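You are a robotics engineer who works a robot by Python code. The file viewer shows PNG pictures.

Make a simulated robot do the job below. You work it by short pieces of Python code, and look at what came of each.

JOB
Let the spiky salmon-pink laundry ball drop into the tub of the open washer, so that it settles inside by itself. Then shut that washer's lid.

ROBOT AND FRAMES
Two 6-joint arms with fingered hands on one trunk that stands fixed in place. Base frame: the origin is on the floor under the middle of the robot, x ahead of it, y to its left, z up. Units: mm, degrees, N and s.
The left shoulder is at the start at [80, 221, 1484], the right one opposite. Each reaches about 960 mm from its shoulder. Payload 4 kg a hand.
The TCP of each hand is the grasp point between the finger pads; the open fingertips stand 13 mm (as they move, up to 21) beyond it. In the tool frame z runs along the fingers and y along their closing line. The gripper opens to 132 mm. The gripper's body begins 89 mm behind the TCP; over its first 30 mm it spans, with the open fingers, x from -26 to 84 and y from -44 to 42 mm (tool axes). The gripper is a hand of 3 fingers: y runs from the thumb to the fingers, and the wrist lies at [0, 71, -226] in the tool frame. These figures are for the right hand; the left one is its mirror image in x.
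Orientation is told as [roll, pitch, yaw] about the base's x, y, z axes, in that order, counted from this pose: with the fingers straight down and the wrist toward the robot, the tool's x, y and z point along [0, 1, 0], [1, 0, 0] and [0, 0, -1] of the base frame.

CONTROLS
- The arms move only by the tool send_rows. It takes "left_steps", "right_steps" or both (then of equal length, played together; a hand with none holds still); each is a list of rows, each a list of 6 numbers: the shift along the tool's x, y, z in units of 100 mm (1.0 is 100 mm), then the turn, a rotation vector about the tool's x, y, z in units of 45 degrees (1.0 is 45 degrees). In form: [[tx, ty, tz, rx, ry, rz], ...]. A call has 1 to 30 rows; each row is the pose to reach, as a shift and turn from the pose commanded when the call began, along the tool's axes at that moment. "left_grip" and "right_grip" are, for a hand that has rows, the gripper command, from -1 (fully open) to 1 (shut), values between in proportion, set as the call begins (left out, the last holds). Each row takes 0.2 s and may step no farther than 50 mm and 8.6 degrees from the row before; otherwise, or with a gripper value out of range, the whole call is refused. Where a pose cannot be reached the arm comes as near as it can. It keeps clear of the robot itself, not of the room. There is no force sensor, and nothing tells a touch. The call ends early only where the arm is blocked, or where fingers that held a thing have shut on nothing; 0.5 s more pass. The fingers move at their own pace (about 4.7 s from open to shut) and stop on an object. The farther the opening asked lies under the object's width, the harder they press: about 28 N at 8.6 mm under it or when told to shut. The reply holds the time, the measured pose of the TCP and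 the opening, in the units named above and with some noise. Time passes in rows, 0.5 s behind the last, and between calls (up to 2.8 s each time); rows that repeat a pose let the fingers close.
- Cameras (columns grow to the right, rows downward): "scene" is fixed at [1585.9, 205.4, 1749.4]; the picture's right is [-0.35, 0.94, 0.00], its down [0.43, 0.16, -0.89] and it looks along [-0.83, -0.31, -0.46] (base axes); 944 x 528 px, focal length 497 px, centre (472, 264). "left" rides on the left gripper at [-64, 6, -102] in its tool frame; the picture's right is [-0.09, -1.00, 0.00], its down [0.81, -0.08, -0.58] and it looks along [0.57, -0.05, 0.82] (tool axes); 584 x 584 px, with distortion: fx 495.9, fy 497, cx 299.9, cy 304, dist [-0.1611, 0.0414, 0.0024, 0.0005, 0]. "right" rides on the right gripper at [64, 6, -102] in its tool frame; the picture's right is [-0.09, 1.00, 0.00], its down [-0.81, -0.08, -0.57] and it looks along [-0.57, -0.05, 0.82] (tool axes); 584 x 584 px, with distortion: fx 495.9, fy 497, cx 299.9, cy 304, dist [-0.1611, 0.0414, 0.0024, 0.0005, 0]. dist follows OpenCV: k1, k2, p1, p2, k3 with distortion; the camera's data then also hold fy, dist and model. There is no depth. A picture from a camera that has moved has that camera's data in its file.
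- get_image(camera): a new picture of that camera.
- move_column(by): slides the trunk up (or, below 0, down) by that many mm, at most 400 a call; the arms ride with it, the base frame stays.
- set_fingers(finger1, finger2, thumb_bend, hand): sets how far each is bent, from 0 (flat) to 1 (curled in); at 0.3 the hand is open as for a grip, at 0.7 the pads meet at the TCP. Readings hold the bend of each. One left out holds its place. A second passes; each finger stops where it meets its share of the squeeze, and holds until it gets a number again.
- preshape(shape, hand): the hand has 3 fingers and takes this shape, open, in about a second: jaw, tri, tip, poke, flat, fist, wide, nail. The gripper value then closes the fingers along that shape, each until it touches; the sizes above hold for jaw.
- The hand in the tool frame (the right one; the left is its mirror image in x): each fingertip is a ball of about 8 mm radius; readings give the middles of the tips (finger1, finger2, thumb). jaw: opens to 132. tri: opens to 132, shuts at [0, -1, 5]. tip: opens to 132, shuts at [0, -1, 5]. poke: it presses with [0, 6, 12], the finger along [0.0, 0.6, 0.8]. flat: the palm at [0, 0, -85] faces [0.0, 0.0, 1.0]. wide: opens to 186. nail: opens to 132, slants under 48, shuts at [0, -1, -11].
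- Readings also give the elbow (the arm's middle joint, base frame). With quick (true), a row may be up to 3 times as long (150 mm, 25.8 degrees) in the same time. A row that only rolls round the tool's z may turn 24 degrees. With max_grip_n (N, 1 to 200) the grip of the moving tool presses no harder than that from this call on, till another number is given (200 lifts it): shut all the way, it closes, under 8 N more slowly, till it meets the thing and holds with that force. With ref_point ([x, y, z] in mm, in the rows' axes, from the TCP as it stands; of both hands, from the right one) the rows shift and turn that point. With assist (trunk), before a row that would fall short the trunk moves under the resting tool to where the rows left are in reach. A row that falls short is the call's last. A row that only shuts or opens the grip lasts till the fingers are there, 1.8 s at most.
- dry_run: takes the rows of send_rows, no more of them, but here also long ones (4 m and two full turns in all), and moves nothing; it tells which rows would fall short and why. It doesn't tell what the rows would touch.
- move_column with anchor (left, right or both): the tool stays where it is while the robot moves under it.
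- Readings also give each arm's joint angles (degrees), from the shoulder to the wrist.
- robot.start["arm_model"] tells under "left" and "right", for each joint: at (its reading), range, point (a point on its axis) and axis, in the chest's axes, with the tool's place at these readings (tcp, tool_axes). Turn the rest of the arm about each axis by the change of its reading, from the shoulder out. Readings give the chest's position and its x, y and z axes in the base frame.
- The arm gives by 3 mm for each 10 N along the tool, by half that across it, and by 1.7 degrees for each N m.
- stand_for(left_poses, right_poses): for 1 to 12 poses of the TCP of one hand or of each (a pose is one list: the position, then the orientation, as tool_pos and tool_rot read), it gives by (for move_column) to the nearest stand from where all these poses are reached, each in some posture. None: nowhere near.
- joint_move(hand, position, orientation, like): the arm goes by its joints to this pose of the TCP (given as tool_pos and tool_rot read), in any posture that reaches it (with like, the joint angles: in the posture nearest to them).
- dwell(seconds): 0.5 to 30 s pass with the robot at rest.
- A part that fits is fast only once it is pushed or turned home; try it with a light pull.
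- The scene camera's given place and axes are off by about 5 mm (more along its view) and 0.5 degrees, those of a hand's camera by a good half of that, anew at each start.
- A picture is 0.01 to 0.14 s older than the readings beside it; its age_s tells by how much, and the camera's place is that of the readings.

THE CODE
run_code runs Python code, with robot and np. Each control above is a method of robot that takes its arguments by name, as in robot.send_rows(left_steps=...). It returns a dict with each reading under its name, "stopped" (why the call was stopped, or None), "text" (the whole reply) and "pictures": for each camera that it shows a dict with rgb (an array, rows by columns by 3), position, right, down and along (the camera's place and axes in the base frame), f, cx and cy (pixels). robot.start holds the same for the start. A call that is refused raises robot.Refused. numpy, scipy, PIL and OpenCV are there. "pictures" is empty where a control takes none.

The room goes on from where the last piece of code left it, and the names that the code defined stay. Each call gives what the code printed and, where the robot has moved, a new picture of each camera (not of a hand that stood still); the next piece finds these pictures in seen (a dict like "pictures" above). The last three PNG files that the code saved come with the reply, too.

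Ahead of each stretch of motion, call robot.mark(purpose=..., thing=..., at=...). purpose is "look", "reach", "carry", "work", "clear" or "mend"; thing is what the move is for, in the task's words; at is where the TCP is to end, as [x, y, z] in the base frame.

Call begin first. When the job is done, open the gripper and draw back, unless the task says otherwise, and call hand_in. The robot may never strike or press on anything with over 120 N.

Request:
begin()

```text
The code runs in /workdir/runs/start0.
time_s: 0.0
left_tool_pos: [278.3, 423.8, 800.9]
left_tool_rot: [0.1, 0.0, -0.2]
left_gripper_width: 131.8
left_shape: jaw
left_bend: [0.3, 0.3, 0.3]
left_fingertips: [[-11.6, 73.5, 5.2], [11.3, 73.5, 4.9], [-0.1, -74.6, 3.1]]
left_joint angles: [37.1, -5.7, 0.0, 88.7, -25.3, -114.5, -41.3]
left_elbow: [80.3, 221.2, 1105.8]
right_tool_pos: [277.2, -425.0, 802.0]
right_tool_rot: [0.0, 0.1, 0.0]
right_gripper_width: 131.7
right_shape: jaw
right_bend: [0.3, 0.3, 0.3]
right_fingertips: [[12.3, 74.1, 4.9], [-12.0, 74.3, 4.5], [0.1, -75.2, 4.1]]
right_joint angles: [37.1, -5.7, 0.0, 88.7, -25.2, -114.6, -41.2]
right_elbow: [82.3, -219.9, 1107.4]
trunk travel left (down, up): [-737.0, 103.0]
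chest position: [2.2, -0.0, 1483.4]
chest axes: [[1.0, 0.0, -0.0012], [0.0, 1.0, 0.0], [0.0012, 0.0, 1.0]]
at 0 s; pictures: scene, right, left
```

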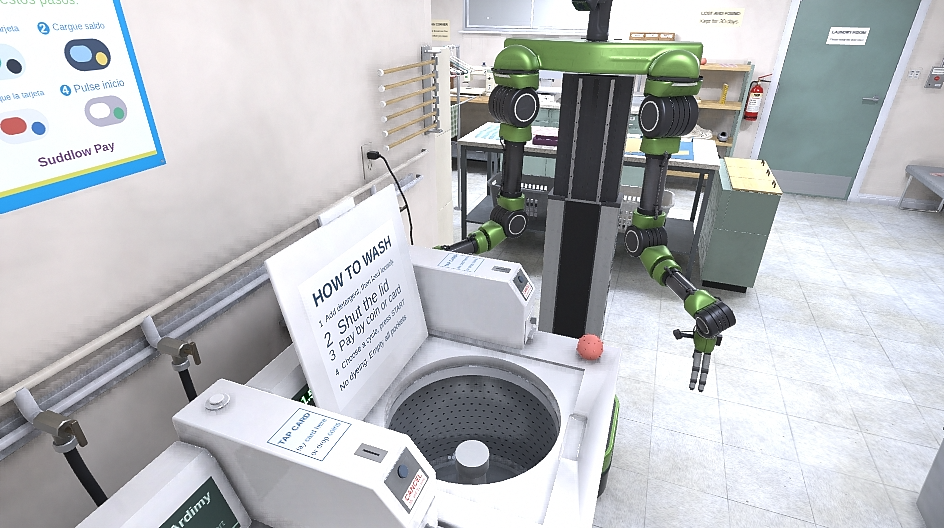

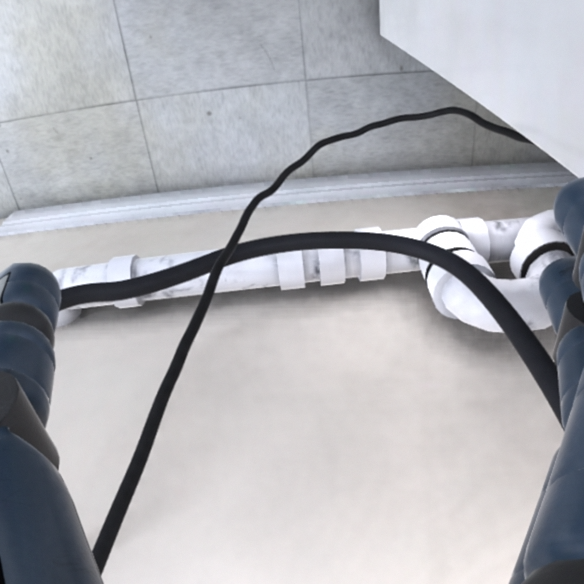

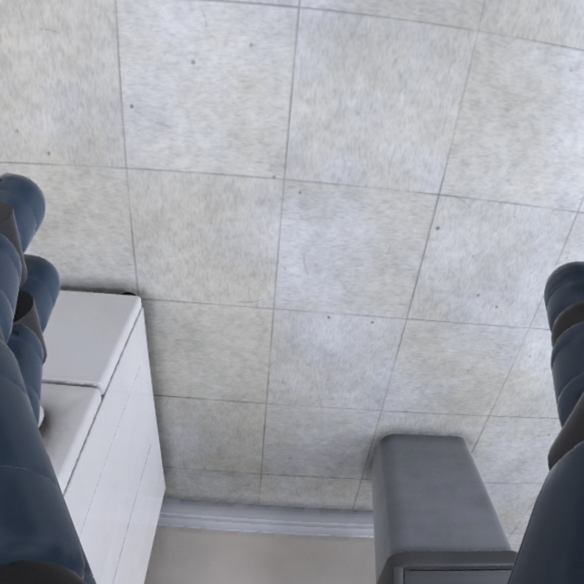

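```python
from PIL import Image
import cv2
s=robot.start
print({k:v for k,v in s.items() if k not in('pictures','text')})
for c,p in s['pictures'].items():
    print(c,{k:v for k,v in p.items() if k!='rgb'})
im=Image.fromarray(s['pictures']['scene']['rgb'])
im.resize((1888,1056),Image.LANCZOS).save('a.png')
im.crop((400,220,700,420)).resize((1500,1000),Image.LANCZOS).save('b.png')
im.crop((230,150,530,450)).resize((1200,1200),Image.LANCZOS).save('c.png')
```

```text
{'stopped': None, 'time_s': 0.0, 'left_tool_pos': [278.3, 423.8, 800.9], 'left_tool_rot': [0.1, 0.0, -0.2], 'left_gripper_width': 131.8, 'left_shape': 'jaw', 'left_bend': [0.3, 0.3, 0.3], 'left_fingertips': [[-11.6, 73.5, 5.2], [11.3, 73.5, 4.9], [-0.1, -74.6, 3.1]], 'left_joint angles': [37.1, -5.7, 0.0, 88.7, -25.3, -114.5, -41.3], 'left_elbow': [80.3, 221.2, 1105.8], 'right_tool_pos': [277.2, -425.0, 802.0], 'right_tool_rot': [0.0, 0.1, 0.0], 'right_gripper_width': 131.7, 'right_shape': 'jaw', 'right_bend': [0.3, 0.3, 0.3], 'right_fingertips': [[12.3, 74.1, 4.9], [-12.0, 74.3, 4.5], [0.1, -75.2, 4.1]], 'right_joint angles': [37.1, -5.7, 0.0, 88.7, -25.2, -114.6, -41.2], 'right_elbow': [82.3, -219.9, 1107.4], 'trunk travel left (down, up)': [-737.0, 103.0], 'chest position': [2.2, -0.0, 1483.4], 'chest axes': [[1.0, 0.0, -0.0012], [0.0, 1.0, 0.0], [0.0012, 0.0, 1.0]], 'arm_model': {'left': {'at': [37.13, -5.67, 0.0, 88.69, -25.28, -114.47, -41.25], 'range': [[-107.0, 107.0], [-66.0, 124.0], [0.0, 0.0], [2.0, 147.0], [-164.0, 164.0], [-115.0, 115.0], [-172.0, 172.0]], 'point': [[78.1, 220.9, 103.8], [78.2, 220.9, 0.2], [69.5, 214.2, -111.7], [79.3, 221.3, -376.7], [162.3, 284.1, -427.5], [346.3, 423.4, -455.6], [301.5, 423.5, -509.3]], 'axis': [[-0.0012, 0.0, 1.0], [0.6036, -0.7973, 0.0007], [0.0, 0.0, 0.0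], [0.6036, -0.7973, 0.0007], [-0.7915, -0.5992, 0.1205], [0.505, -0.7522, -0.4233], [0.6412, -0.0014, 0.7674]], 'slides': [False, False, False, False, False, False, False], 'tcp': [276.1, 423.7, -681.3], 'tool_axes': [[0.0013, 1.0, 0.0007], [1.0, -0.0013, 0.0021], [0.0021, 0.0007, -1.0]]}, 'right': {'at': [37.15, -5.66, 0.0, 88.69, -25.23, -114.55, -41.2], 'range': [[-107.0, 107.0], [-66.0, 124.0], [0.0, 0.0], [2.0, 147.0], [-164.0, 164.0], [-115.0, 115.0], [-172.0, 172.0]], 'point': [[78.1, -220.8, 103.8], [78.2, -220.8, 0.2], [69.5, -214.1, -111.7], [79.3, -221.3, -376.7], [162.3, -284.1, -427.5], [346.3, -423.5, -455.6], [301.4, -423.5, -509.3]], 'axis': [[0.0012, 0.0, -1.0], [-0.6039, -0.7971, -0.0007], [0.0, 0.0, 0.0], [-0.6039, -0.7971, -0.0007], [0.7913, -0.5994, -0.1205], [-0.5055, -0.7523, 0.4226], [-0.6417, 0.0004, -0.767]], 'slides': [False, False, False, False, False, False, False], 'tcp': [275.9, -423.4, -681.3], 'tool_axes': [[0.0004, 1.0, 0.0001], [1.0, -0.0004, 0.0014], [0.0014, 0.0001, -1.0]]}}}
scene {'position': array([1585.9,  205.4, 1749.4]), 'right': array([-0.3538,  0.9353,  0.    ]), 'down': array([ 0.4284,  0.1621, -0.8889]), 'along': array([-0.8314, -0.3145, -0.4581]), 'f': 497.1, 'cx': 472.0, 'cy': 264.0, 'age_s': 0.02}
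right {'position': array([ 282.7, -360.3,  903.6]), 'right': array([ 0.9956, -0.0939, -0.0011]), 'down': array([-0.0763, -0.8151,  0.5743]), 'along': array([-0.0547, -0.5717, -0.8187]), 'f': 495.9, 'cx': 299.9, 'cy': 304.0, 'fy': 497.0, 'dist': array([-0.1611,  0.0414,  0.0024,  0.0005,  0.    ]), 'model': 'radial', 'age_s': 0.022}
left {'position': array([283.6, 360.6, 903.1]), 'right': array([-9.957e-01, -9.220e-02, -9.000e-04]), 'down': array([-0.0759,  0.8136,  0.5764]), 'along': array([-0.0524,  0.574 , -0.8172]), 'f': 495.9, 'cx': 299.9, 'cy': 304.0, 'fy': 497.0, 'dist': array([-0.1611,  0.0414,  0.0024,  0.0005,  0.    ]), 'model': 'radial', 'age_s': 0.014}
at 0 s; pictures: a.png, b.png, c.png
```

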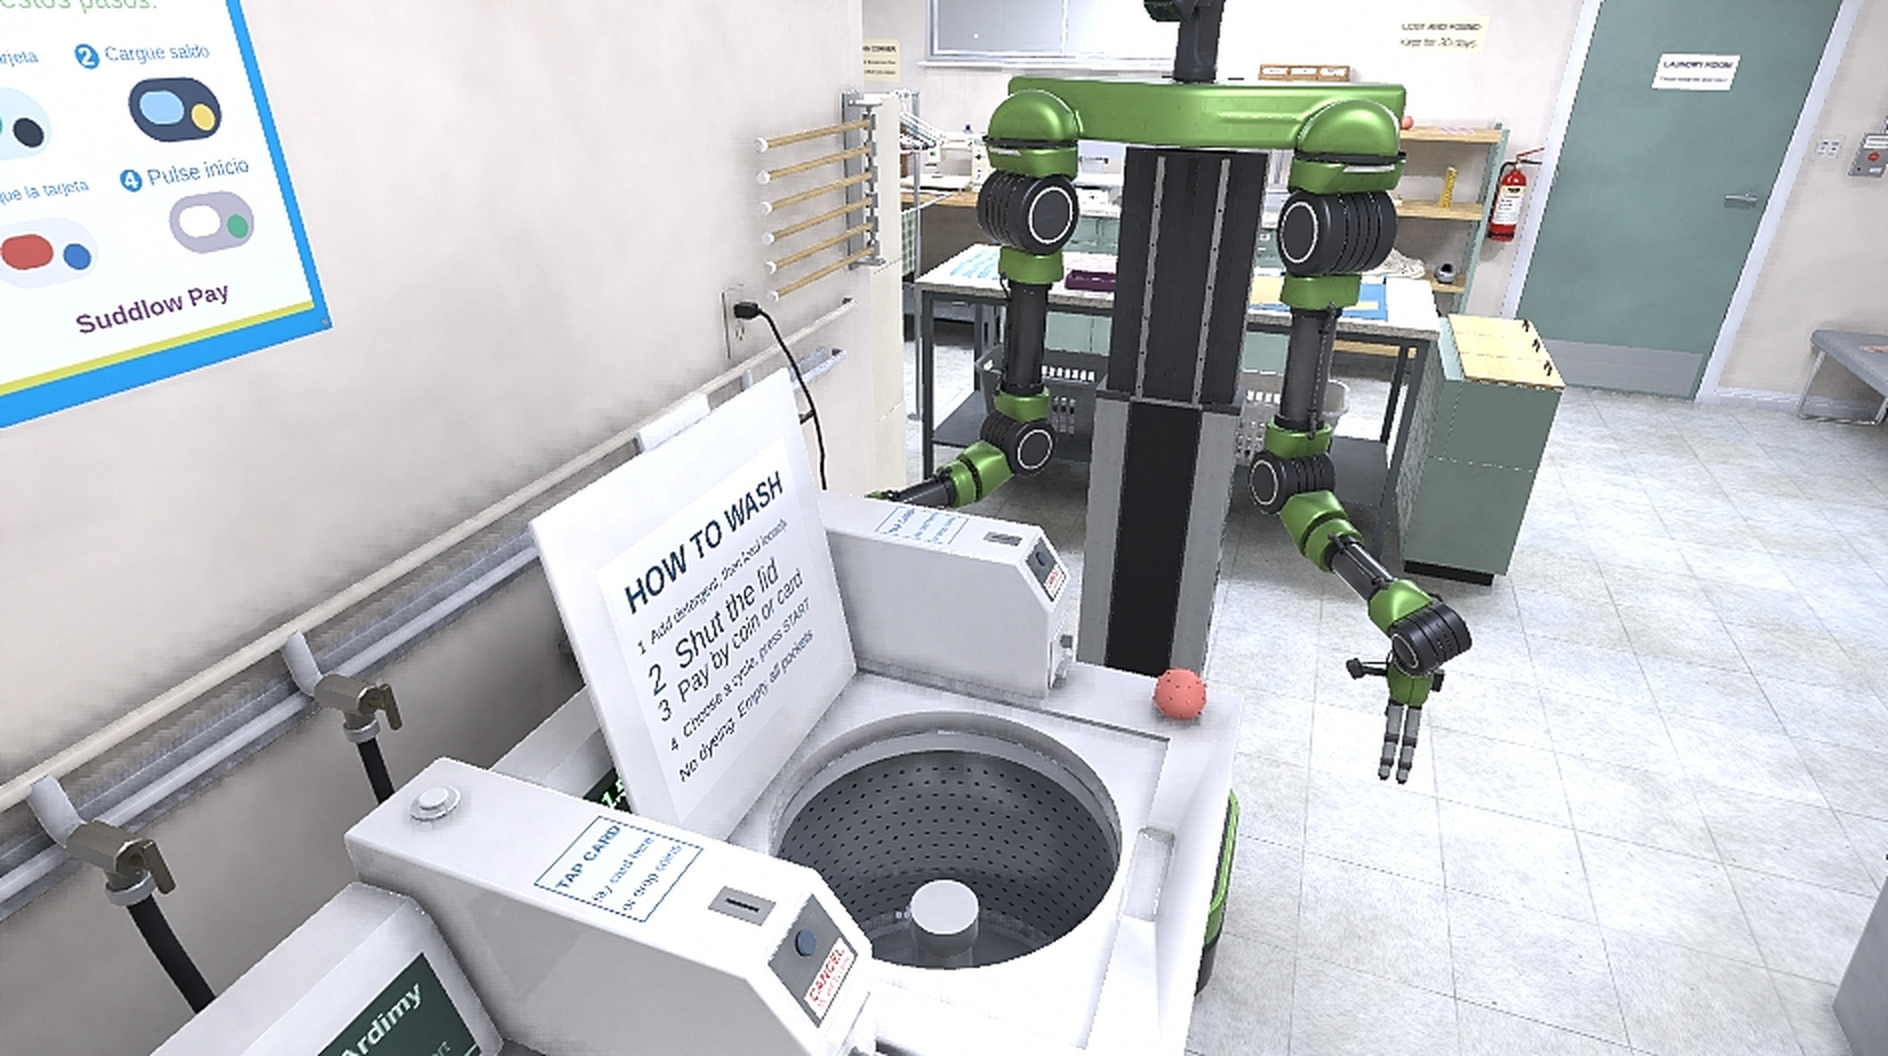

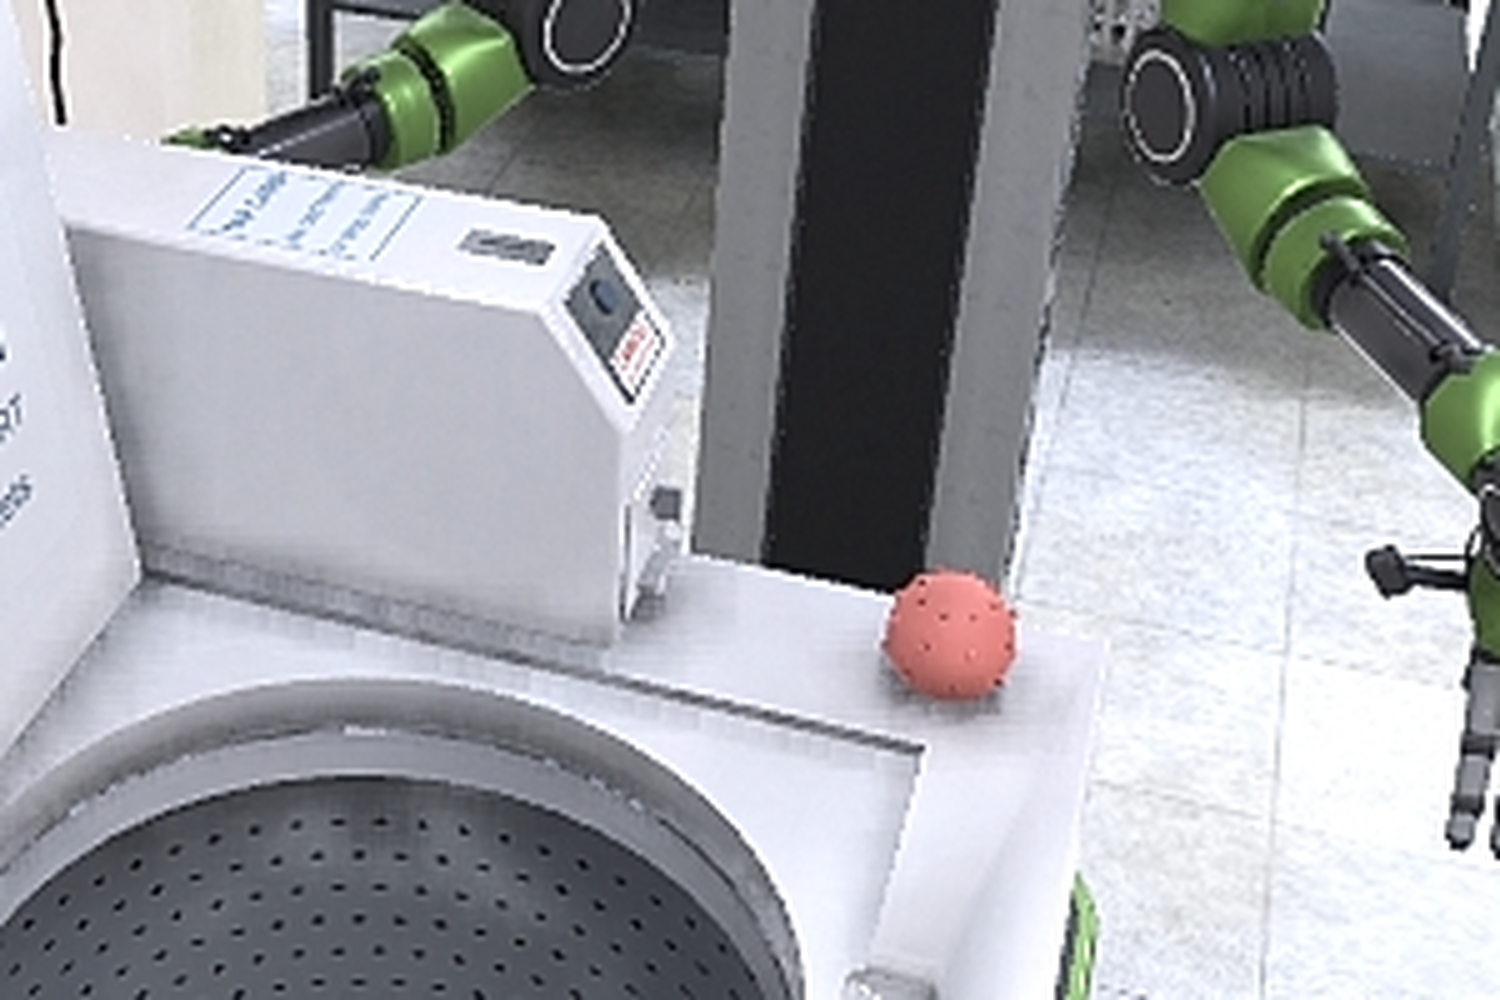

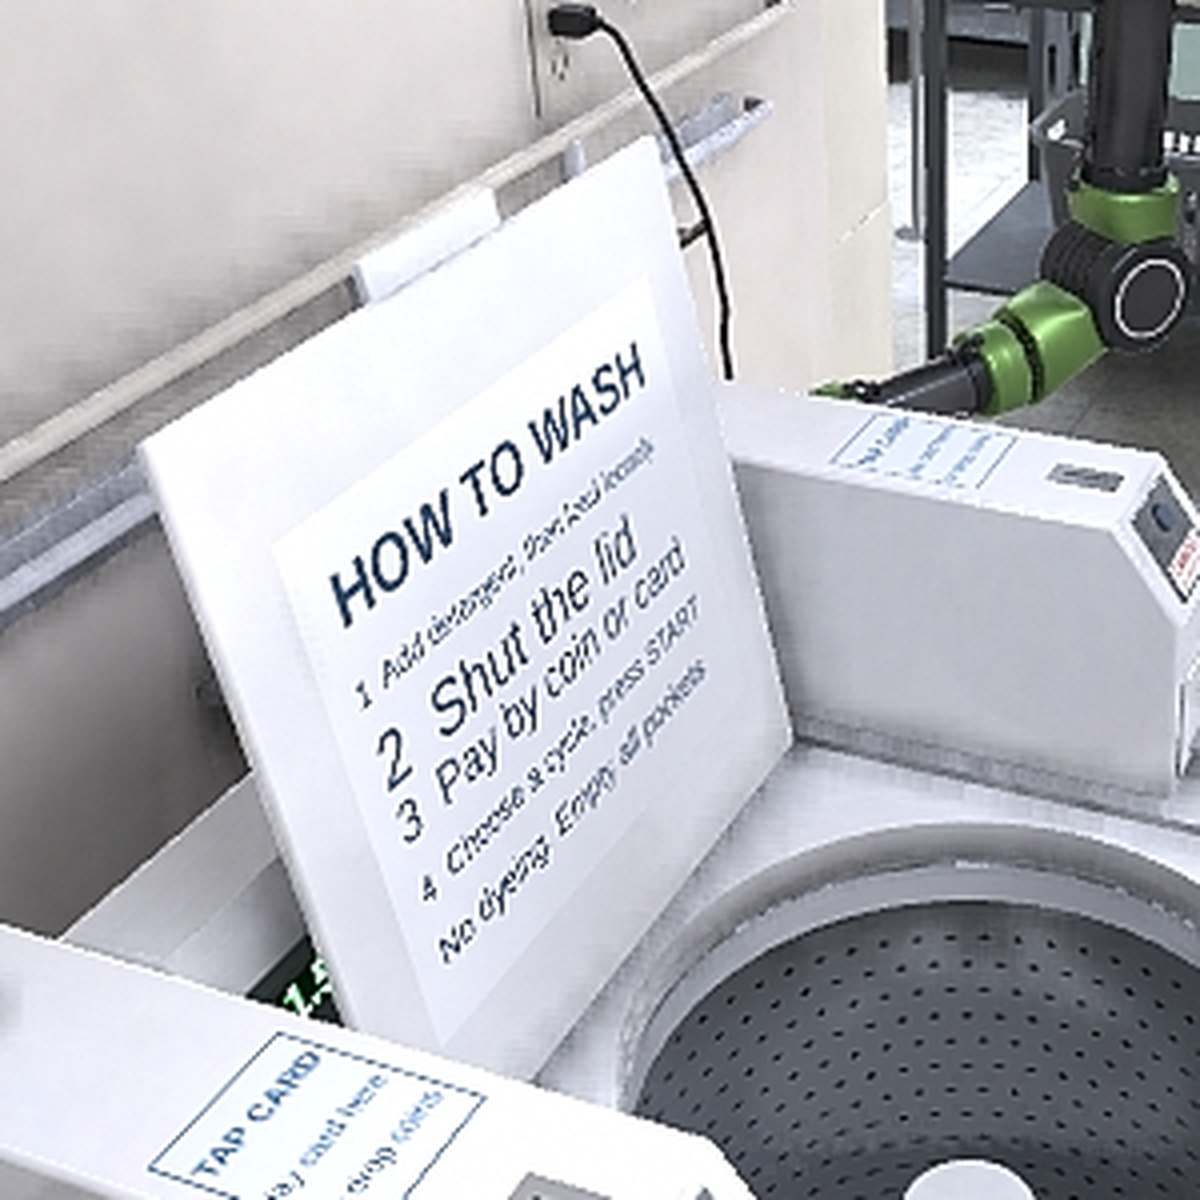

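```python
from scipy.spatial.transform import Rotation as R
np.set_printoptions(precision=1,suppress=True)
def ray(p,u,v):
    if 'dist' in p and p['dist'] is not None:
        K=np.array([[p['f'],0,p['cx']],[0,p['fy'],p['cy']],[0,0,1]])
        x,y=cv2.undistortPointsIter(np.array([[[u,v]]],float),K,np.array(p['dist']),None,None,(3,100,1e-9))[0,0]
    else:
        x,y=(u-p['cx'])/p['f'],(v-p['cy'])/p['f']
    d=x*np.array(p['right'])+y*np.array(p['down'])+np.array(p['along'])
    return np.array(p['position'],float),d/np.linalg.norm(d)
def hit(p,u,v,ax,val):
    o,d=ray(p,u,v); return o+d*(val-o[ax])/d[ax]
def proj(p,P):
    P=np.atleast_2d(np.array(P,float))-p['position']
    c=np.stack([P@p['right'],P@p['down'],P@p['along']],1)
    if 'dist' in p:
        K=np.array([[p['f'],0,p['cx']],[0,p['fy'],p['cy']],[0,0,1]])
        return cv2.projectPoints(c,np.zeros(3),np.zeros(3),K,np.array(p['dist']))[0][:,0]
    return c[:,:2]/c[:,2:]*p['f']+[p['cx'],p['cy']]
S=s['pictures']['scene'];Rc=s['pictures']['right'];Lc=s['pictures']['left']
print(hit(Rc,380,35,2,0),hit(Rc,380,35,2,25))
o,d=ray(Rc,380,35);o2,d2=ray(Rc,570,172);print(d[:2]/d[1]*100,d2[:2]/d2[1]*100)
print('wall base',hit(Rc,300,180,2,0),hit(Rc,20,212,2,0),hit(Rc,500,165,2,0))
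for z in (850,880,900,920,950):
    print(z,'corner',hit(S,621.5,348,2,z),'edge',hit(S,538,331,2,z),'front',hit(S,594,527,2,z),'recess',hit(S,585,369,2,z),hit(S,429,335,2,z),'ball',hit(S,590.3,347,2,z+32))
```

```text
[ 407.9 -454.8    0. ] [ 404.4 -452.2   25. ]
[-132.4  100. ] [-137.8  100. ]
wall base [ 249.6 -703.4    0. ] [-335.3 -703.8    0. ] [ 636.2 -701.9    0. ]
850 corner [306.4 196.8 850. ] edge [308.7 -56.8 850. ] front [915.9 206.2 850. ] recess [442.1 111.2 850. ] [ 448.9 -366.9  850. ] ball [378.8 112.7 882. ]
880 corner [349.  197.1 880. ] edge [351.3 -48.  880. ] front [938.3 206.2 880. ] recess [480.3 114.3 880. ] [ 486.8 -347.8  880. ] ball [420.5 115.9 912. ]
900 corner [377.5 197.3 900. ] edge [379.7 -42.2 900. ] front [953.2 206.1 900. ] recess [505.7 116.4 900. ] [ 512.1 -335.   900. ] ball [448.4 118.  932. ]
920 corner [405.9 197.5 920. ] edge [408.1 -36.4 920. ] front [968.1 206.1 920. ] recess [531.2 118.5 920. ] [ 537.4 -322.3  920. ] ball [476.2 120.1 952. ]
950 corner [448.6 197.7 950. ] edge [450.7 -27.6 950. ] front [990.4 206.1 950. ] recess [569.3 121.7 950. ] [ 575.3 -303.2  950. ] ball [517.9 123.3 982. ]
at 0 s; pictures: none, as the robot has not moved
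```

```python
def crop(p,box,k,name,pts=None,grid=10):
    im=Image.fromarray(p['rgb']).crop(box).resize(((box[2]-box[0])*k,(box[3]-box[1])*k),Image.BICUBIC)
    a=np.array(im).copy()
    if grid:
        for u in range((box[0]//grid+1)*grid,box[2],grid):
            x=int((u-box[0]+.5)*k); cv2.line(a,(x,0),(x,8),(255,0,0),1); cv2.putText(a,str(u),(x-12,20),0,.35,(255,0,0))
        for v in range((box[1]//grid+1)*grid,box[3],grid):
            y=int((v-box[1]+.5)*k); cv2.line(a,(0,y),(8,y),(255,0,0),1); cv2.putText(a,str(v),(10,y+4),0,.35,(255,0,0))
    if pts is not None:
        for u,v in pts: cv2.circle(a,(int((u-box[0]+.5)*k),int((v-box[1]+.5)*k)),3,(0,200,0),-1)
    Image.fromarray(a).save(name)
# average a few scene pictures
ims=[robot.get_image(camera='scene')['pictures']['scene']['rgb'].astype(float) for _ in range(4)]
S2=dict(S); a=np.mean(ims,0); S2['rgb']=a.astype(np.uint8)
S3=dict(S); S3['rgb']=np.clip((a-150)*2.4,0,255).astype(np.uint8)
m=(a[...,0]-a[...,1]>40); m[:320]=0;m[380:]=0;m[:,:565]=0;m[:,620:]=0
vv,uu=np.nonzero(m); print(uu.mean(),vv.mean(),np.sqrt(m.sum()/np.pi),uu.min(),uu.max(),vv.min(),vv.max())
print('lid near top',hit(S,393.3,183.8,0,537),'near bottom',hit(S,427.7,335,0,537))
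T=hit(S,393.3,183.8,0,537)
print('far top',hit(S,266,260,2,T[2]))
for u,v in [(321,225.5),(354.5,205.5)]: print('tab base',hit(S,u,v,2,T[2]))
pts=[(474,355.5),(561,418),(474,484),(386,425),(540,376),(410,371),(540,466)]
P=np.array([hit(S,u,v,2,910) for u,v in pts]);A=np.c_[2*P[:,:2],np.ones(len(P))];c=np.linalg.lstsq(A,(P[:,:2]**2).sum(1),rcond=None)[0];print('tub',c[:2],np.sqrt(c[2]+c[0]**2+c[1]**2))
print('agit',hit(S,472,453,0,c[0]))
print('coinbox',hit(S,523,349,2,920))
crop(S3,(250,170,450,350),7,'a.png');crop(S3,(370,320,640,528),6,'b.png')
```

```text
589.8895131086142 346.5093632958802 13.037541149394091 577 602 334 359
lid near top [ 537.  -401.6 1358.5] near bottom [ 537.  -326.7  918.6]
far top [ 989.4 -404.3 1358.5]
tab base [ 825.7 -408.3 1358.5]
tab base [ 703.4 -407.9 1358.5]
tub [ 759.4 -104.6] 207.79517194802736
agit [ 759.4 -107.2  765.2]
coinbox [505.9 -54.  920. ]
at 0 s; pictures: a.png, b.png
```

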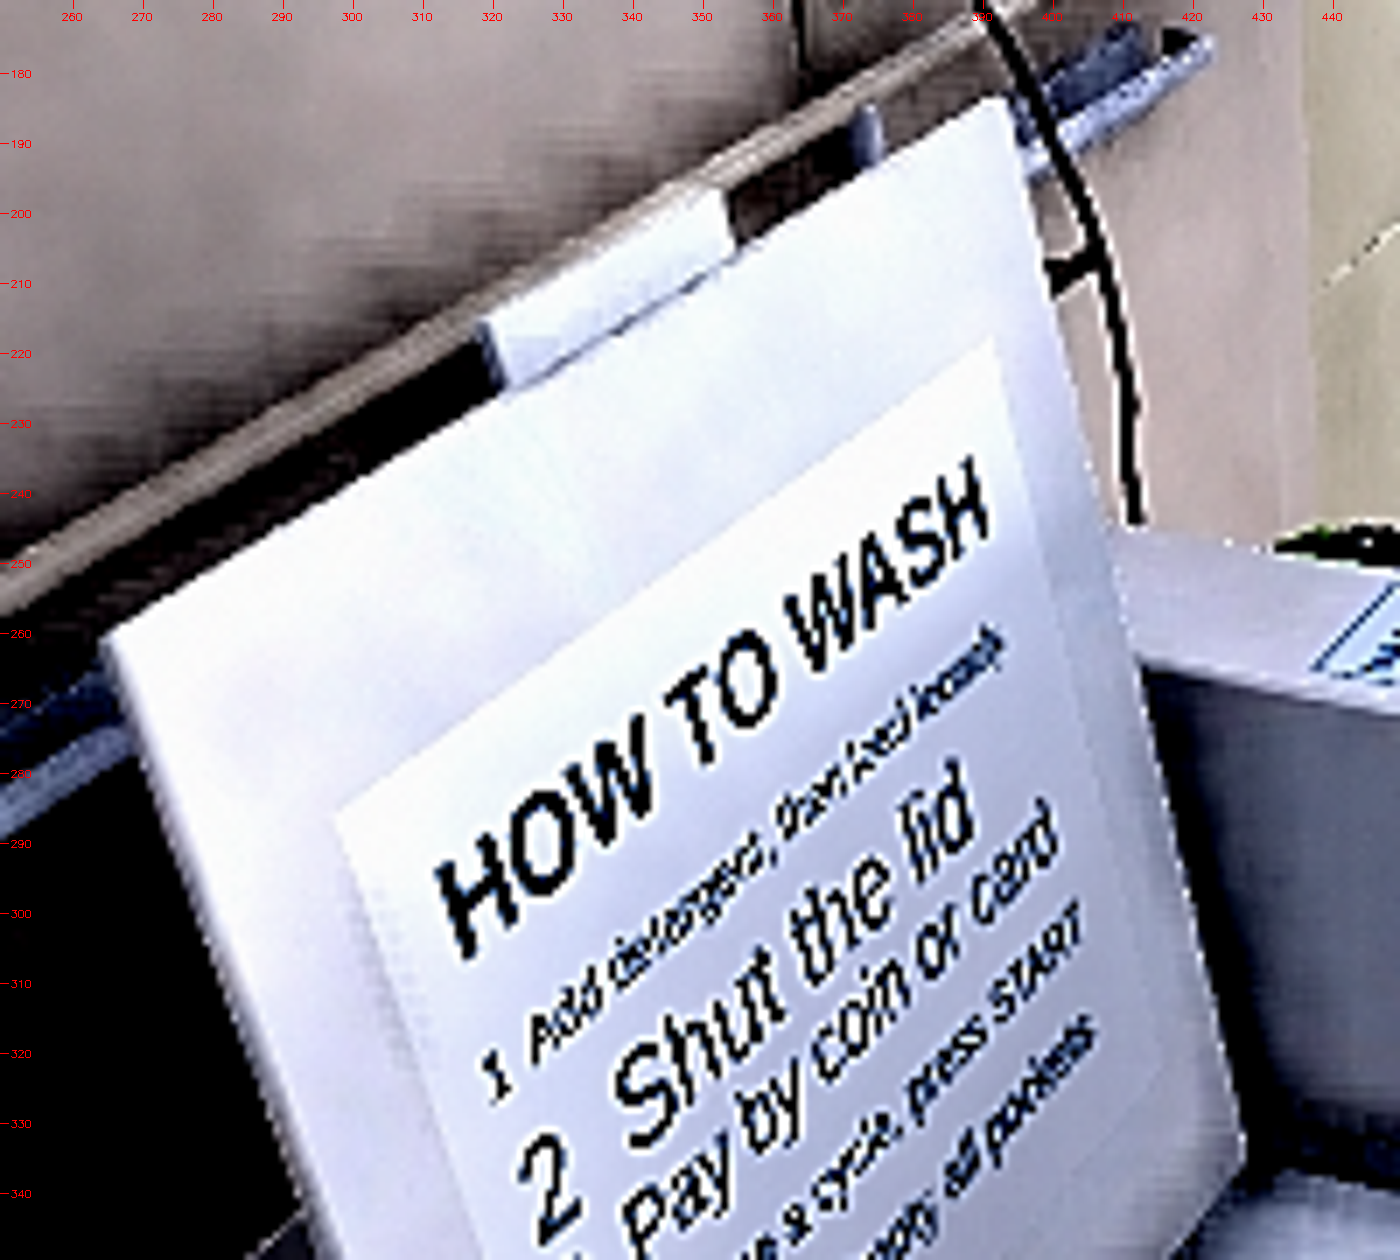

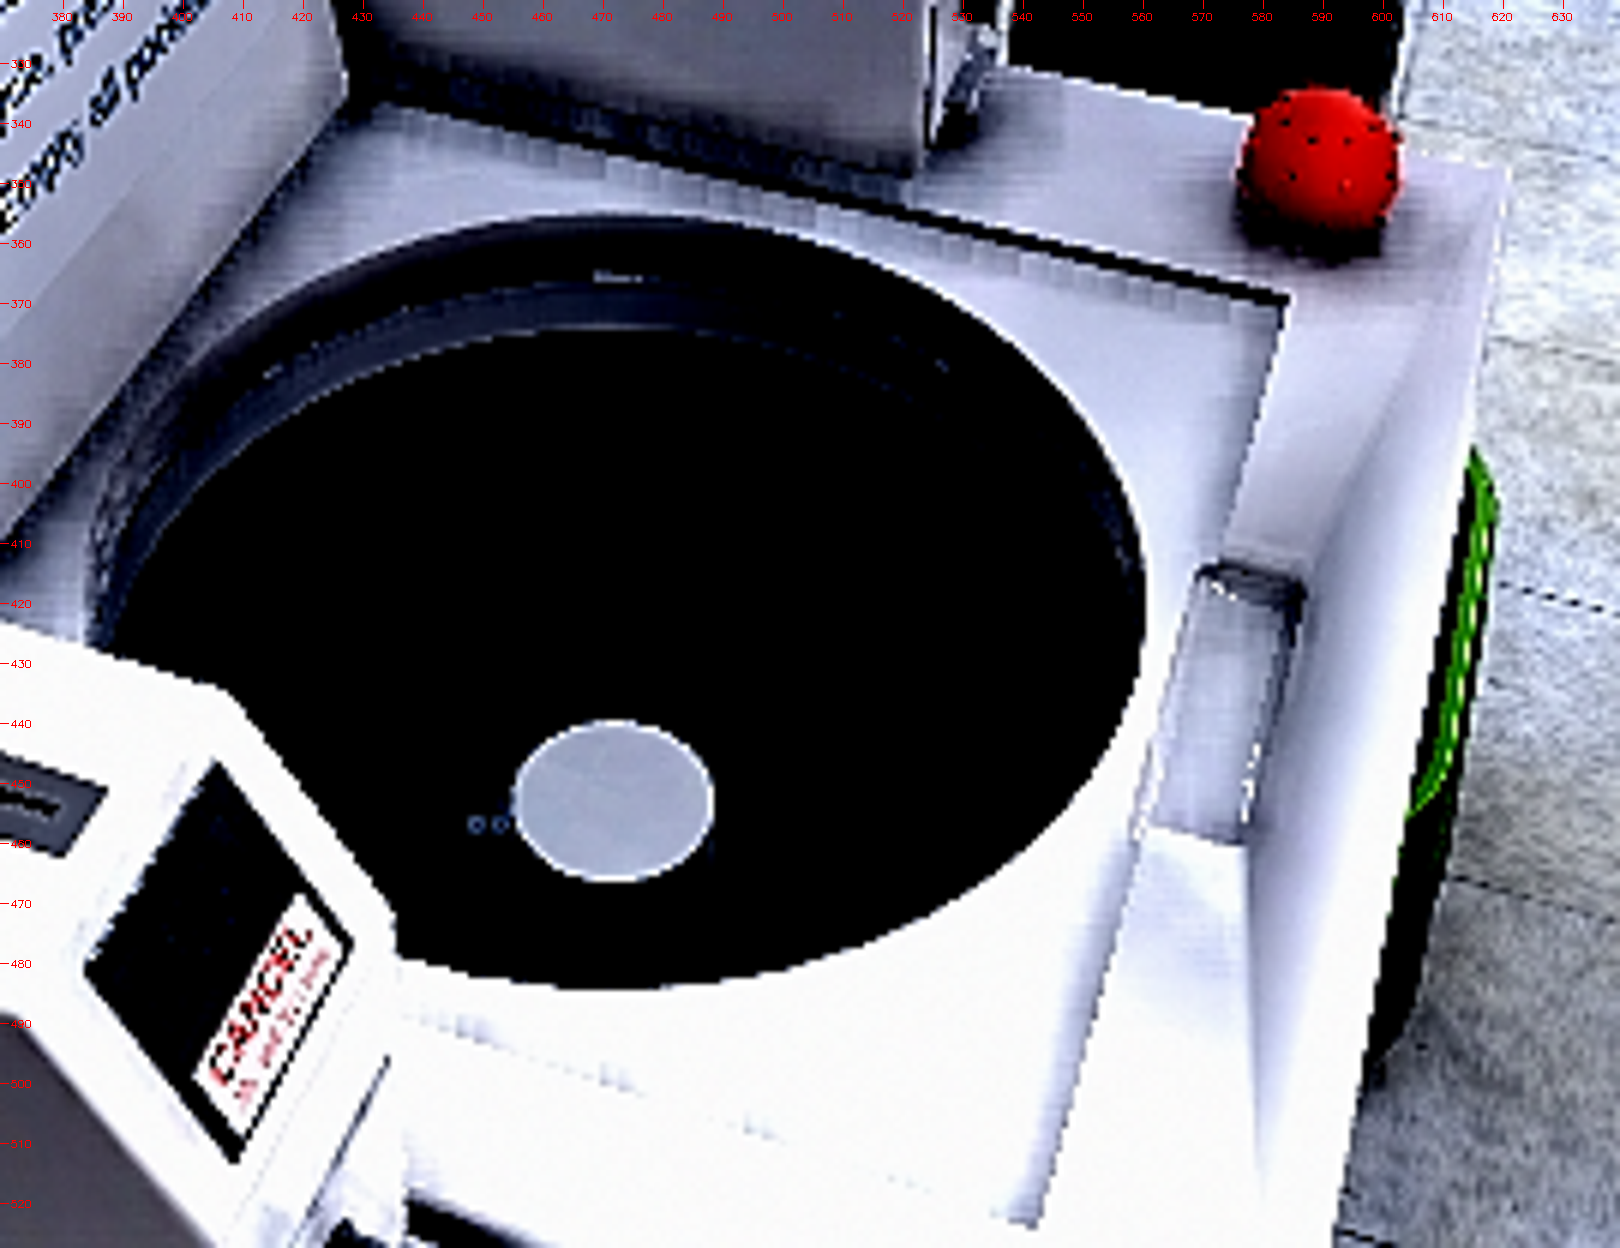

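```python
from scipy.optimize import least_squares
from scipy.spatial.transform import Slerp
from scipy.interpolate import CubicSpline, PchipInterpolator
R0=np.array([[0,1,0],[1,0,0],[0,0,-1.]]).T
def rpy2M(r): return R.from_euler('xyz',r,degrees=True).as_matrix()@R0
def M2rpy(M): return R.from_matrix(M@R0.T).as_euler('xyz',degrees=True)
AM=s['arm_model']
def fk(h,q,chest=(2.2,0,1483.4)):
    m=AM[h];Rm=np.eye(3);t=np.zeros(3);pts=[]
    for i in range(7):
        p=np.array(m['point'][i]);ax=np.array(m['axis'][i]);pts.append(Rm@p+t)
        if np.linalg.norm(ax)<.5: continue
        Ri=R.from_rotvec(ax/np.linalg.norm(ax)*np.radians(q[i]-m['at'][i])).as_matrix()
        t=Rm@(p-Ri@p)+t;Rm=Rm@Ri
    return Rm@np.array(m['tcp'])+t+chest,Rm@np.array(m['tool_axes']).T,np.array(pts)+chest
IDX=[0,1,3,4,5,6]
def ik(h,P,M,q0,chest=(2.2,0,1483.4)):
    rg=np.array(AM[h]['range'])[IDX]
    def full(x):
        q=np.zeros(7);q[IDX]=x;return q
    def f(x):
        p,m,_=fk(h,full(x),chest);return np.r_[p-P,R.from_matrix(m@M.T).as_rotvec()*300]
    r=least_squares(f,np.clip(np.array(q0)[IDX],rg[:,0]+.01,rg[:,1]-.01),bounds=(rg[:,0],rg[:,1]))
    return full(r.x),np.linalg.norm(r.fun)
def rows_for(P0,M0,poses):
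    return [list(map(float,np.r_[M0.T@(np.array(P)-P0)/100,np.degrees(R.from_matrix(M0.T@M).as_rotvec())/45])) for P,M in poses]
def bez(cp,t):
    cp=[np.array(c,float) for c in cp]
    while len(cp)>1: cp=[a*(1-t)+b*t for a,b in zip(cp,cp[1:])]
    return cp[0]
def ease(t,k=.6): return (1-k)*t+k*(3*t*t-2*t**3)
def path(cp,Ma,Mb,n,k=.6):
    sl=Slerp([0,1],R.from_matrix([Ma,Mb]))
    return [(bez(cp,ease(t,k)),sl(min(1,ease(t,k))).as_matrix()) for t in np.arange(1,n+1)/n]
def check(h,P0,M0,poses,q,chest=(2.2,0,1483.4),every=1):
    pp,pm=P0,M0
    for i,(P,M) in enumerate(poses):
        q,e=ik(h,P,M,q,chest);pts=fk(h,q,chest)[2]
        if i%every==0 or i==len(poses)-1: print(i,P,'q',q[IDX].round(0),'e%.1f'%e,'elb',pts[3].round(0),'wr',pts[5].round(0),'step %.0f %.1f'%(np.linalg.norm(P-pp),np.degrees(R.from_matrix(pm.T@M).magnitude())))
        pp,pm=P,M
    return q
print('coin top front',hit(S,508,282,0,506),hit(S,524,306,0,506),hit(S,413,265,0,506))
PL=np.array([278,423.8,801.5]);ML=rpy2M([0,0,0])
Mb=rpy2M([0,0,-90]);Mb=R.from_euler('y',-15,degrees=True).as_matrix()@Mb
print(Mb,M2rpy(Mb))
ball=np.array([478,119,953.])
pre=ball-Mb[:,2]*100
po=path([PL,[285,415,1000],[340,260,1100],pre],ML,Mb,18)
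q=check('left',PL,ML,po,s['left_joint angles'])
print(robot.dry_run(left_steps=rows_for(PL,ML,po))['text'])
q=check('left',pre,Mb,[(ball,Mb),(np.array([690,-5,940.]),Mb)],q)
```

```text
coin top front [ 506.  -103.7 1120.2] [ 506.   -58.  1057.5] [ 506.  -376.9 1119.6]
[[ 1.   0.   0.3]
 [ 0.  -1.   0. ]
 [ 0.3  0.  -1. ]] [ 15.   0. -90.]
0 [278.7 422.7 817.7] q [  37.   -7.   92.  -27. -115.  -44.] e3.4 elb [  75.  216. 1107.] wr [ 346.  418. 1042.] step 16 2.5
1 [280.  420.3 839. ] q [  36.   -9.   97.  -28. -115.  -48.] e10.0 elb [  65.  209. 1107.] wr [ 340.  410. 1061.] step 21 3.4
2 [282.1 415.7 863.9] q [  35.  -11.  103.  -30. -115.  -53.] e16.6 elb [  54.  202. 1108.] wr [ 334.  399. 1083.] step 26 4.2
3 [285.4 408.3 891.3] q [  34.  -13.  109.  -32. -115.  -58.] e22.9 elb [  41.  194. 1110.] wr [ 327.  385. 1108.] step 29 4.9
4 [290.1 397.6 919.6] q [  31.  -15.  115.  -34. -115.  -62.] e28.8 elb [  28.  189. 1112.] wr [ 321.  368. 1135.] step 31 5.4
5 [296.3 383.4 947.6] q [  28.  -17.  121.  -35. -115.  -66.] e34.4 elb [  16.  186. 1114.] wr [ 316.  348. 1160.] step 32 5.9
6 [304.3 365.7 974.1] q [  24.  -19.  126.  -37. -115.  -70.] e39.8 elb [   4.  186. 1116.] wr [ 311.  325. 1184.] step 33 6.2
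7 [314.1 344.7 998.2] q [  20.  -20.  131.  -38. -115.  -73.] e45.3 elb [  -6.  190. 1118.] wr [ 308.  301. 1205.] step 33 6.4
8 [ 325.6  321.  1018.9] q [  14.  -21.  134.  -39. -115.  -75.] e50.7 elb [ -12.  198. 1119.] wr [ 306.  277. 1222.] step 34 6.6
9 [ 338.8  295.2 1035.7] q [   8.  -20.  136.  -40. -115.  -76.] e55.5 elb [ -13.  208. 1119.] wr [ 308.  252. 1235.] step 34 6.6
10 [ 353.4  268.2 1048.4] q [   1.  -19.  137.  -41. -115.  -77.] e59.1 elb [  -8.  219. 1117.] wr [ 312.  227. 1244.] step 33 6.4
11 [ 369.   240.8 1056.9] q [  -5.  -17.  137.  -42. -115.  -78.] e60.8 elb [   5.  227. 1114.] wr [ 320.  201. 1249.] step 33 6.2
12 [ 385.2  214.2 1061.4] q [ -11.  -15.  135.  -43. -115.  -79.] e59.9 elb [  22.  232. 1111.] wr [ 331.  174. 1252.] step 32 5.9
13 [ 401.4  189.1 1062.5] q [ -16.  -12.  133.  -45. -115.  -80.] e56.1 elb [  43.  231. 1109.] wr [ 343.  148. 1254.] step 30 5.4
14 [ 416.8  166.3 1060.9] q [ -20.   -9.  130.  -46. -115.  -81.] e49.9 elb [  63.  227. 1107.] wr [ 356.  122. 1254.] step 28 4.9
15 [ 431.   146.6 1057.5] q [ -23.   -6.  127.  -47. -115.  -82.] e42.2 elb [  82.  220. 1107.] wr [ 368.   98. 1253.] step 24 4.2
16 [ 443.   130.7 1053.4] q [ -26.   -3.  124.  -48. -115.  -82.] e34.2 elb [  97.  213. 1107.] wr [ 378.   79. 1253.] step 20 3.4
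17 [ 452.1  119.  1049.6] q [ -27.   -1.  122.  -48. -115.  -83.] e27.2 elb [ 108.  207. 1108.] wr [ 386.   64. 1252.] step 15 2.5
left hand would fall short: row 2, 3, 4, 5, 6, 7, 8, 9, 10, 11, 12, 13, 14, 15, 16, 17, 18 (row 2: joint 5 at its end (1 is at the shoulder); short by 24.0 mm and 3.0 degrees; the last pose is in reach with the trunk moved by 100.0 mm; with assist the robot looks for a place from which the rows are in reach)
left fingertips at the last pose, as now bent (base frame): [[440.0, 44.0, 1042.0], [463.0, 44.0, 1049.0], [452.0, 193.0, 1047.0]]
0 [478. 119. 953.] q [ -27.    1.  106.  -44. -109.  -72.] e0.0 elb [ 118.  202. 1109.] wr [ 420.   48. 1171.] step 100 0.0
1 [690.  -5. 940.] q [-28.  45.  36. -41. -91. -53.] e0.0 elb [ 339.   82. 1247.] wr [ 632.  -76. 1158.] step 246 0.0
at 0 s; pictures: scene
```

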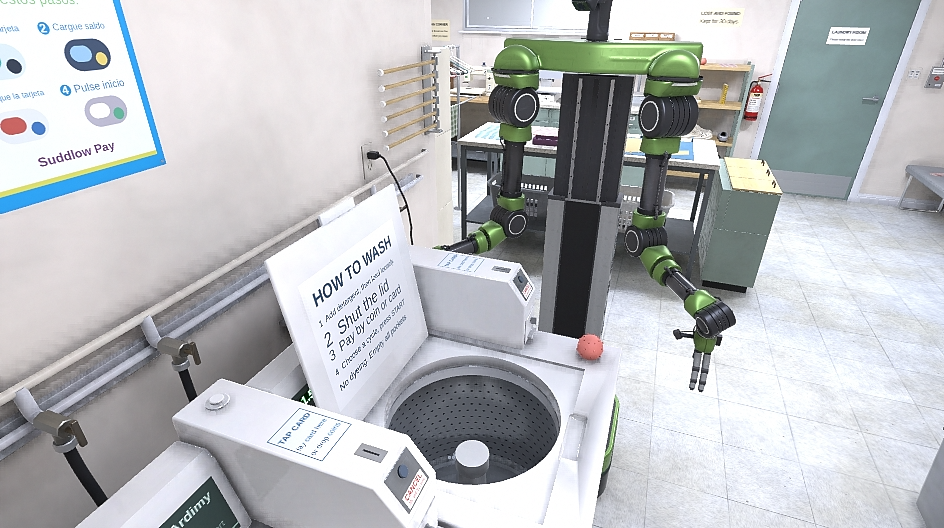

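```python
def Rx(a): return R.from_euler('x',a,degrees=True).as_matrix()
def Ry(a): return R.from_euler('y',a,degrees=True).as_matrix()
def Rz(a): return R.from_euler('z',a,degrees=True).as_matrix()
def path2(cp,Ma,Ms,n,k=.6):
    rv=[np.zeros(3)]+[R.from_matrix(M@Ma.T).as_rotvec() for M in Ms]
    return [(bez(cp,ease(t,k)),R.from_rotvec(bez(rv,ease(t,k))).as_matrix()@Ma) for t in np.arange(1,n+1)/n]
Mb=Rz(-25)@Ry(-32)@rpy2M([0,0,-90])
pre=ball-Mb[:,2]*100
po=path2([PL,[300,410,950],[350,280,1070],pre],ML,[Ry(-22)@rpy2M([0,0,-35]),Ry(-35)@rpy2M([0,0,-80]),Mb],20)
q=check('left',PL,ML,po,s['left_joint angles'])
print(robot.dry_run(left_steps=rows_for(PL,ML,po))['text'])
q=check('left',pre,Mb,[(ball,Mb),(np.array([705,0,945.]),Mb)],q)
```

```text
0 [279.7 422.6 812.3] q [  37.   -7.   92.  -26. -114.  -44.] e0.0 elb [  74.  216. 1107.] wr [ 344.  418. 1040.] step 11 3.0
1 [282.  420.3 826.5] q [  36.   -9.   97.  -27. -113.  -47.] e0.0 elb [  63.  208. 1107.] wr [ 338.  409. 1056.] step 15 4.0
2 [285.1 416.7 843.6] q [  35.  -11.  102.  -28. -112.  -50.] e0.0 elb [  51.  200. 1108.] wr [ 331.  397. 1075.] step 18 4.9
3 [289.1 411.1 862.8] q [  34.  -14.  108.  -28. -111.  -54.] e0.0 elb [  37.  192. 1110.] wr [ 323.  383. 1095.] step 20 5.7
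4 [294.  403.5 883.7] q [  32.  -16.  113.  -29. -109.  -57.] e0.0 elb [  22.  184. 1113.] wr [ 314.  367. 1116.] step 23 6.4
5 [299.7 393.4 905.4] q [  30.  -19.  119.  -30. -107.  -61.] e0.0 elb [   6.  178. 1117.] wr [ 304.  348. 1137.] step 25 7.0
6 [306.5 380.9 927.4] q [  27.  -22.  124.  -30. -105.  -64.] e0.0 elb [ -11.  174. 1121.] wr [ 294.  328. 1157.] step 26 7.4
7 [314.2 365.9 948.8] q [  23.  -24.  129.  -31. -102.  -66.] e0.0 elb [ -29.  175. 1126.] wr [ 285.  307. 1176.] step 27 7.8
8 [322.8 348.6 969. ] q [  18.  -26.  133.  -32. -100.  -68.] e0.0 elb [ -45.  179. 1131.] wr [ 276.  285. 1192.] step 28 8.0
9 [332.2 329.4 987.4] q [ 13. -28. 136. -33. -97. -69.] e0.0 elb [ -59.  189. 1135.] wr [ 269.  264. 1206.] step 28 8.0
10 [ 342.4  308.6 1003.6] q [  7. -29. 139. -35. -95. -71.] e0.0 elb [ -69.  202. 1138.] wr [ 264.  244. 1217.] step 28 7.9
11 [ 353.2  286.7 1017.1] q [  1. -30. 141. -36. -94. -72.] e0.0 elb [ -73.  218. 1139.] wr [ 260.  224. 1225.] step 28 7.7
12 [ 364.4  264.3 1027.7] q [ -5. -30. 142. -38. -92. -73.] e0.0 elb [ -71.  233. 1139.] wr [ 259.  206. 1231.] step 27 7.3
13 [ 375.7  241.9 1035.4] q [-10. -29. 142. -39. -91. -75.] e0.0 elb [ -65.  246. 1137.] wr [ 260.  190. 1235.] step 26 6.9
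14 [ 386.8  220.2 1040.3] q [-14. -28. 141. -40. -90. -77.] e0.0 elb [ -55.  255. 1134.] wr [ 263.  175. 1237.] step 25 6.3
15 [ 397.6  199.8 1042.7] q [-17. -26. 140. -41. -89. -79.] e0.0 elb [ -44.  260. 1130.] wr [ 268.  162. 1237.] step 23 5.7
16 [ 407.7  181.2 1043. ] q [-20. -25. 139. -41. -87. -81.] e0.0 elb [ -33.  262. 1127.] wr [ 274.  151. 1235.] step 21 5.0
17 [ 416.6  164.9 1041.8] q [-22. -23. 138. -40. -86. -83.] e0.0 elb [ -22.  262. 1123.] wr [ 280.  141. 1234.] step 19 4.2
18 [ 424.2  151.5 1039.9] q [-23. -22. 137. -40. -85. -85.] e0.0 elb [ -13.  261. 1121.] wr [ 287.  134. 1231.] step 16 3.4
19 [ 430.   141.4 1037.8] q [-24. -20. 135. -40. -84. -86.] e0.0 elb [  -7.  259. 1119.] wr [ 292.  128. 1229.] step 12 2.5
left hand would fall short: row 8, 9, 10, 11, 12, 13, 14, 15, 16, 17, 18, 19, 20 (row 8: the arm would meet the robot's body; short by 9.0 mm and 3.0 degrees; another posture of the arm reaches the last pose; with assist the robot looks for a place from which the rows are in reach)
left fingertips at the last pose, as now bent (base frame): [[390.0, 77.0, 1028.0], [409.0, 68.0, 1041.0], [462.0, 208.0, 1035.0]]
0 [478. 119. 953.] q [-24. -15. 117. -41. -74. -77.] e0.0 elb [  27.  245. 1111.] wr [ 340.  105. 1144.] step 100 0.0
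1 [705.   0. 945.] q [-26.  26.  66. -44. -68. -69.] e0.0 elb [ 258.  135. 1162.] wr [ 567.  -14. 1136.] step 256 0.0
at 0 s; pictures: scene
```

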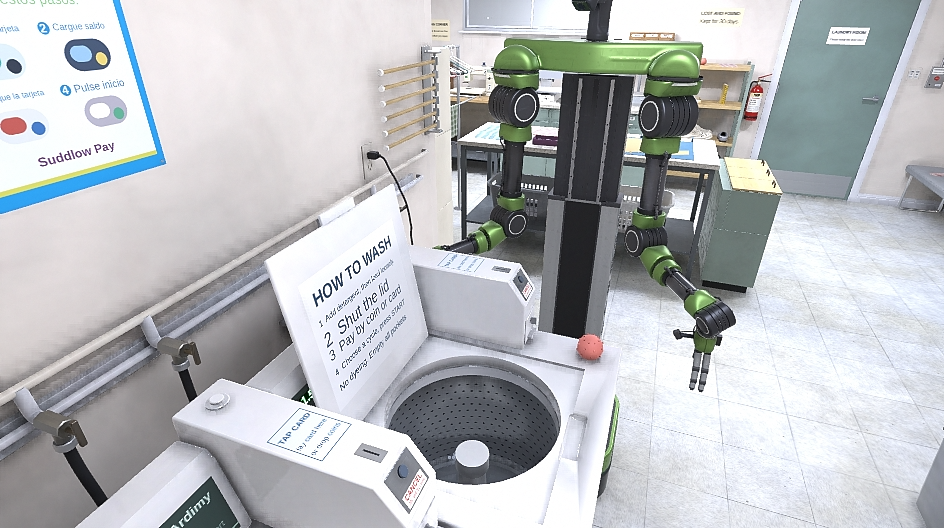

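```python
for az,tl in [(-45,32),(-35,28)]:
    Mb=Rz(az)@Ry(-tl)@rpy2M([0,0,-90])
    pre=ball-Mb[:,2]*90
    po=path2([PL,[360,415,900],[410,290,1060],pre],ML,[Ry(-18)@rpy2M([0,0,-35]),Rz(-15)@Ry(-30)@rpy2M([0,0,-75]),Mb],22,k=.5)
    q=check('left',PL,ML,po,s['left_joint angles'],every=2)
    print(robot.dry_run(left_steps=rows_for(PL,ML,po))['text'])
    q=check('left',pre,Mb,[(ball,Mb),(np.array([705,0,945.]),Mb)],q)
```

```text
0 [284.3 422.9 809.2] q [  36.   -6.   91.  -26. -114.  -43.] e0.0 elb [  78.  219. 1107.] wr [ 350.  418. 1036.] step 10 3.1
2 [300.2 418.4 830.5] q [  34.   -8.   97.  -27. -112.  -48.] e0.0 elb [  67.  211. 1107.] wr [ 350.  401. 1061.] step 15 4.5
4 [319.1 408.4 859. ] q [  30.  -11.  104.  -29. -110.  -55.] e0.0 elb [  52.  204. 1108.] wr [ 348.  377. 1091.] step 19 5.8
6 [339.5 391.6 892.7] q [  26.  -14.  113.  -30. -106.  -62.] e0.0 elb [  33.  198. 1110.] wr [ 342.  347. 1125.] step 22 6.9
8 [359.8 367.4 928.9] q [  21.  -17.  121.  -31. -101.  -70.] e0.0 elb [  13.  195. 1114.] wr [ 332.  315. 1158.] step 25 7.7
10 [379.  336.4 963.9] q [ 15. -20. 127. -31. -96. -78.] e0.0 elb [  -6.  198. 1117.] wr [ 320.  284. 1187.] step 25 8.1
12 [396.5 300.6 993.9] q [  9. -21. 133. -30. -89. -85.] e0.0 elb [ -20.  205. 1121.] wr [ 309.  257. 1209.] step 25 8.1
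14 [ 411.6  262.4 1016. ] q [  4. -22. 136. -28. -83. -93.] e0.0 elb [ -27.  214. 1122.] wr [ 301.  235. 1223.] step 23 7.7
16 [ 424.2  224.8 1028.9] q [  -1.  -23.  137.  -25.  -78. -100.] e0.0 elb [ -28.  223. 1123.] wr [ 299.  217. 1229.] step 20 6.8
18 [ 434.2  190.8 1033.1] q [  -5.  -22.  136.  -22.  -72. -107.] e0.0 elb [ -24.  229. 1122.] wr [ 302.  203. 1228.] step 17 5.6
20 [ 441.6  163.3 1031.3] q [  -7.  -21.  135.  -19.  -68. -113.] e0.0 elb [ -18.  234. 1120.] wr [ 307.  192. 1224.] step 13 4.2
21 [ 444.3  152.7 1029.3] q [  -8.  -21.  134.  -17.  -67. -115.] e0.0 elb [ -16.  235. 1119.] wr [ 310.  187. 1221.] step 11 3.4
every row is in reach
left fingertips at the last pose, as now bent (base frame): [[385.0, 105.0, 1019.0], [399.0, 91.0, 1032.0], [497.0, 204.0, 1027.0]]
0 [478. 119. 953.] q [ -14.  -17.  118.  -24.  -58. -104.] e0.0 elb [  12.  239. 1113.] wr [ 343.  154. 1144.] step 90 0.0
1 [705.   0. 945.] q [-21.  23.  71. -31. -54. -93.] e0.0 elb [ 249.  157. 1153.] wr [ 570.   35. 1136.] step 256 0.0
0 [284.3 422.9 809.2] q [  36.   -6.   91.  -26. -114.  -43.] e0.0 elb [  78.  219. 1107.] wr [ 350.  418. 1036.] step 10 3.1
2 [300.2 418.4 830.6] q [  34.   -8.   97.  -27. -112.  -48.] e0.0 elb [  67.  211. 1107.] wr [ 350.  401. 1061.] step 15 4.5
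4 [319.1 408.4 859. ] q [  30.  -11.  104.  -29. -110.  -55.] e0.0 elb [  52.  204. 1108.] wr [ 349.  377. 1091.] step 19 5.8
6 [339.4 391.4 892.8] q [  26.  -14.  113.  -30. -106.  -62.] e0.0 elb [  33.  198. 1110.] wr [ 343.  347. 1125.] step 22 6.8
8 [359.7 366.8 929.1] q [  20.  -17.  120.  -31. -102.  -69.] e0.0 elb [  14.  196. 1113.] wr [ 334.  314. 1158.] step 25 7.5
10 [378.9 335.3 964.2] q [ 14. -19. 127. -32. -97. -76.] e0.0 elb [  -3.  200. 1117.] wr [ 324.  281. 1187.] step 26 7.8
12 [396.3 298.4 994.6] q [  7. -21. 132. -32. -93. -83.] e0.0 elb [ -15.  209. 1119.] wr [ 314.  250. 1211.] step 25 7.5
14 [ 411.3  258.8 1017.2] q [  0. -21. 135. -32. -89. -89.] e0.0 elb [ -18.  221. 1120.] wr [ 309.  221. 1227.] step 24 6.9
16 [ 423.7  219.6 1030.6] q [ -6. -20. 136. -32. -85. -94.] e0.0 elb [ -14.  232. 1119.] wr [ 308.  195. 1235.] step 21 5.9
18 [ 433.6  183.8 1035.5] q [-12. -19. 136. -31. -83. -98.] e0.0 elb [  -6.  239. 1117.] wr [ 310.  173. 1237.] step 18 4.7
20 [ 440.8  154.5 1034.2] q [ -16.  -18.  134.  -31.  -80. -101.] e0.0 elb [   4.  243. 1115.] wr [ 314.  154. 1234.] step 14 3.3
21 [ 443.4  143.2 1032.5] q [ -18.  -18.  134.  -31.  -80. -102.] e0.0 elb [   8.  244. 1114.] wr [ 316.  146. 1232.] step 12 2.7
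every row is in reach
left fingertips at the last pose, as now bent (base frame): [[393.0, 87.0, 1023.0], [410.0, 75.0, 1034.0], [487.0, 203.0, 1030.0]]
0 [478. 119. 953.] q [-20. -14. 117. -34. -70. -92.] e0.0 elb [  30.  239. 1111.] wr [ 351.  122. 1152.] step 90 0.0
1 [705.   0. 945.] q [-24.  26.  67. -39. -64. -83.] e0.0 elb [ 263.  141. 1164.] wr [ 578.    3. 1144.] step 256 0.0
at 0 s; pictures: scene
```

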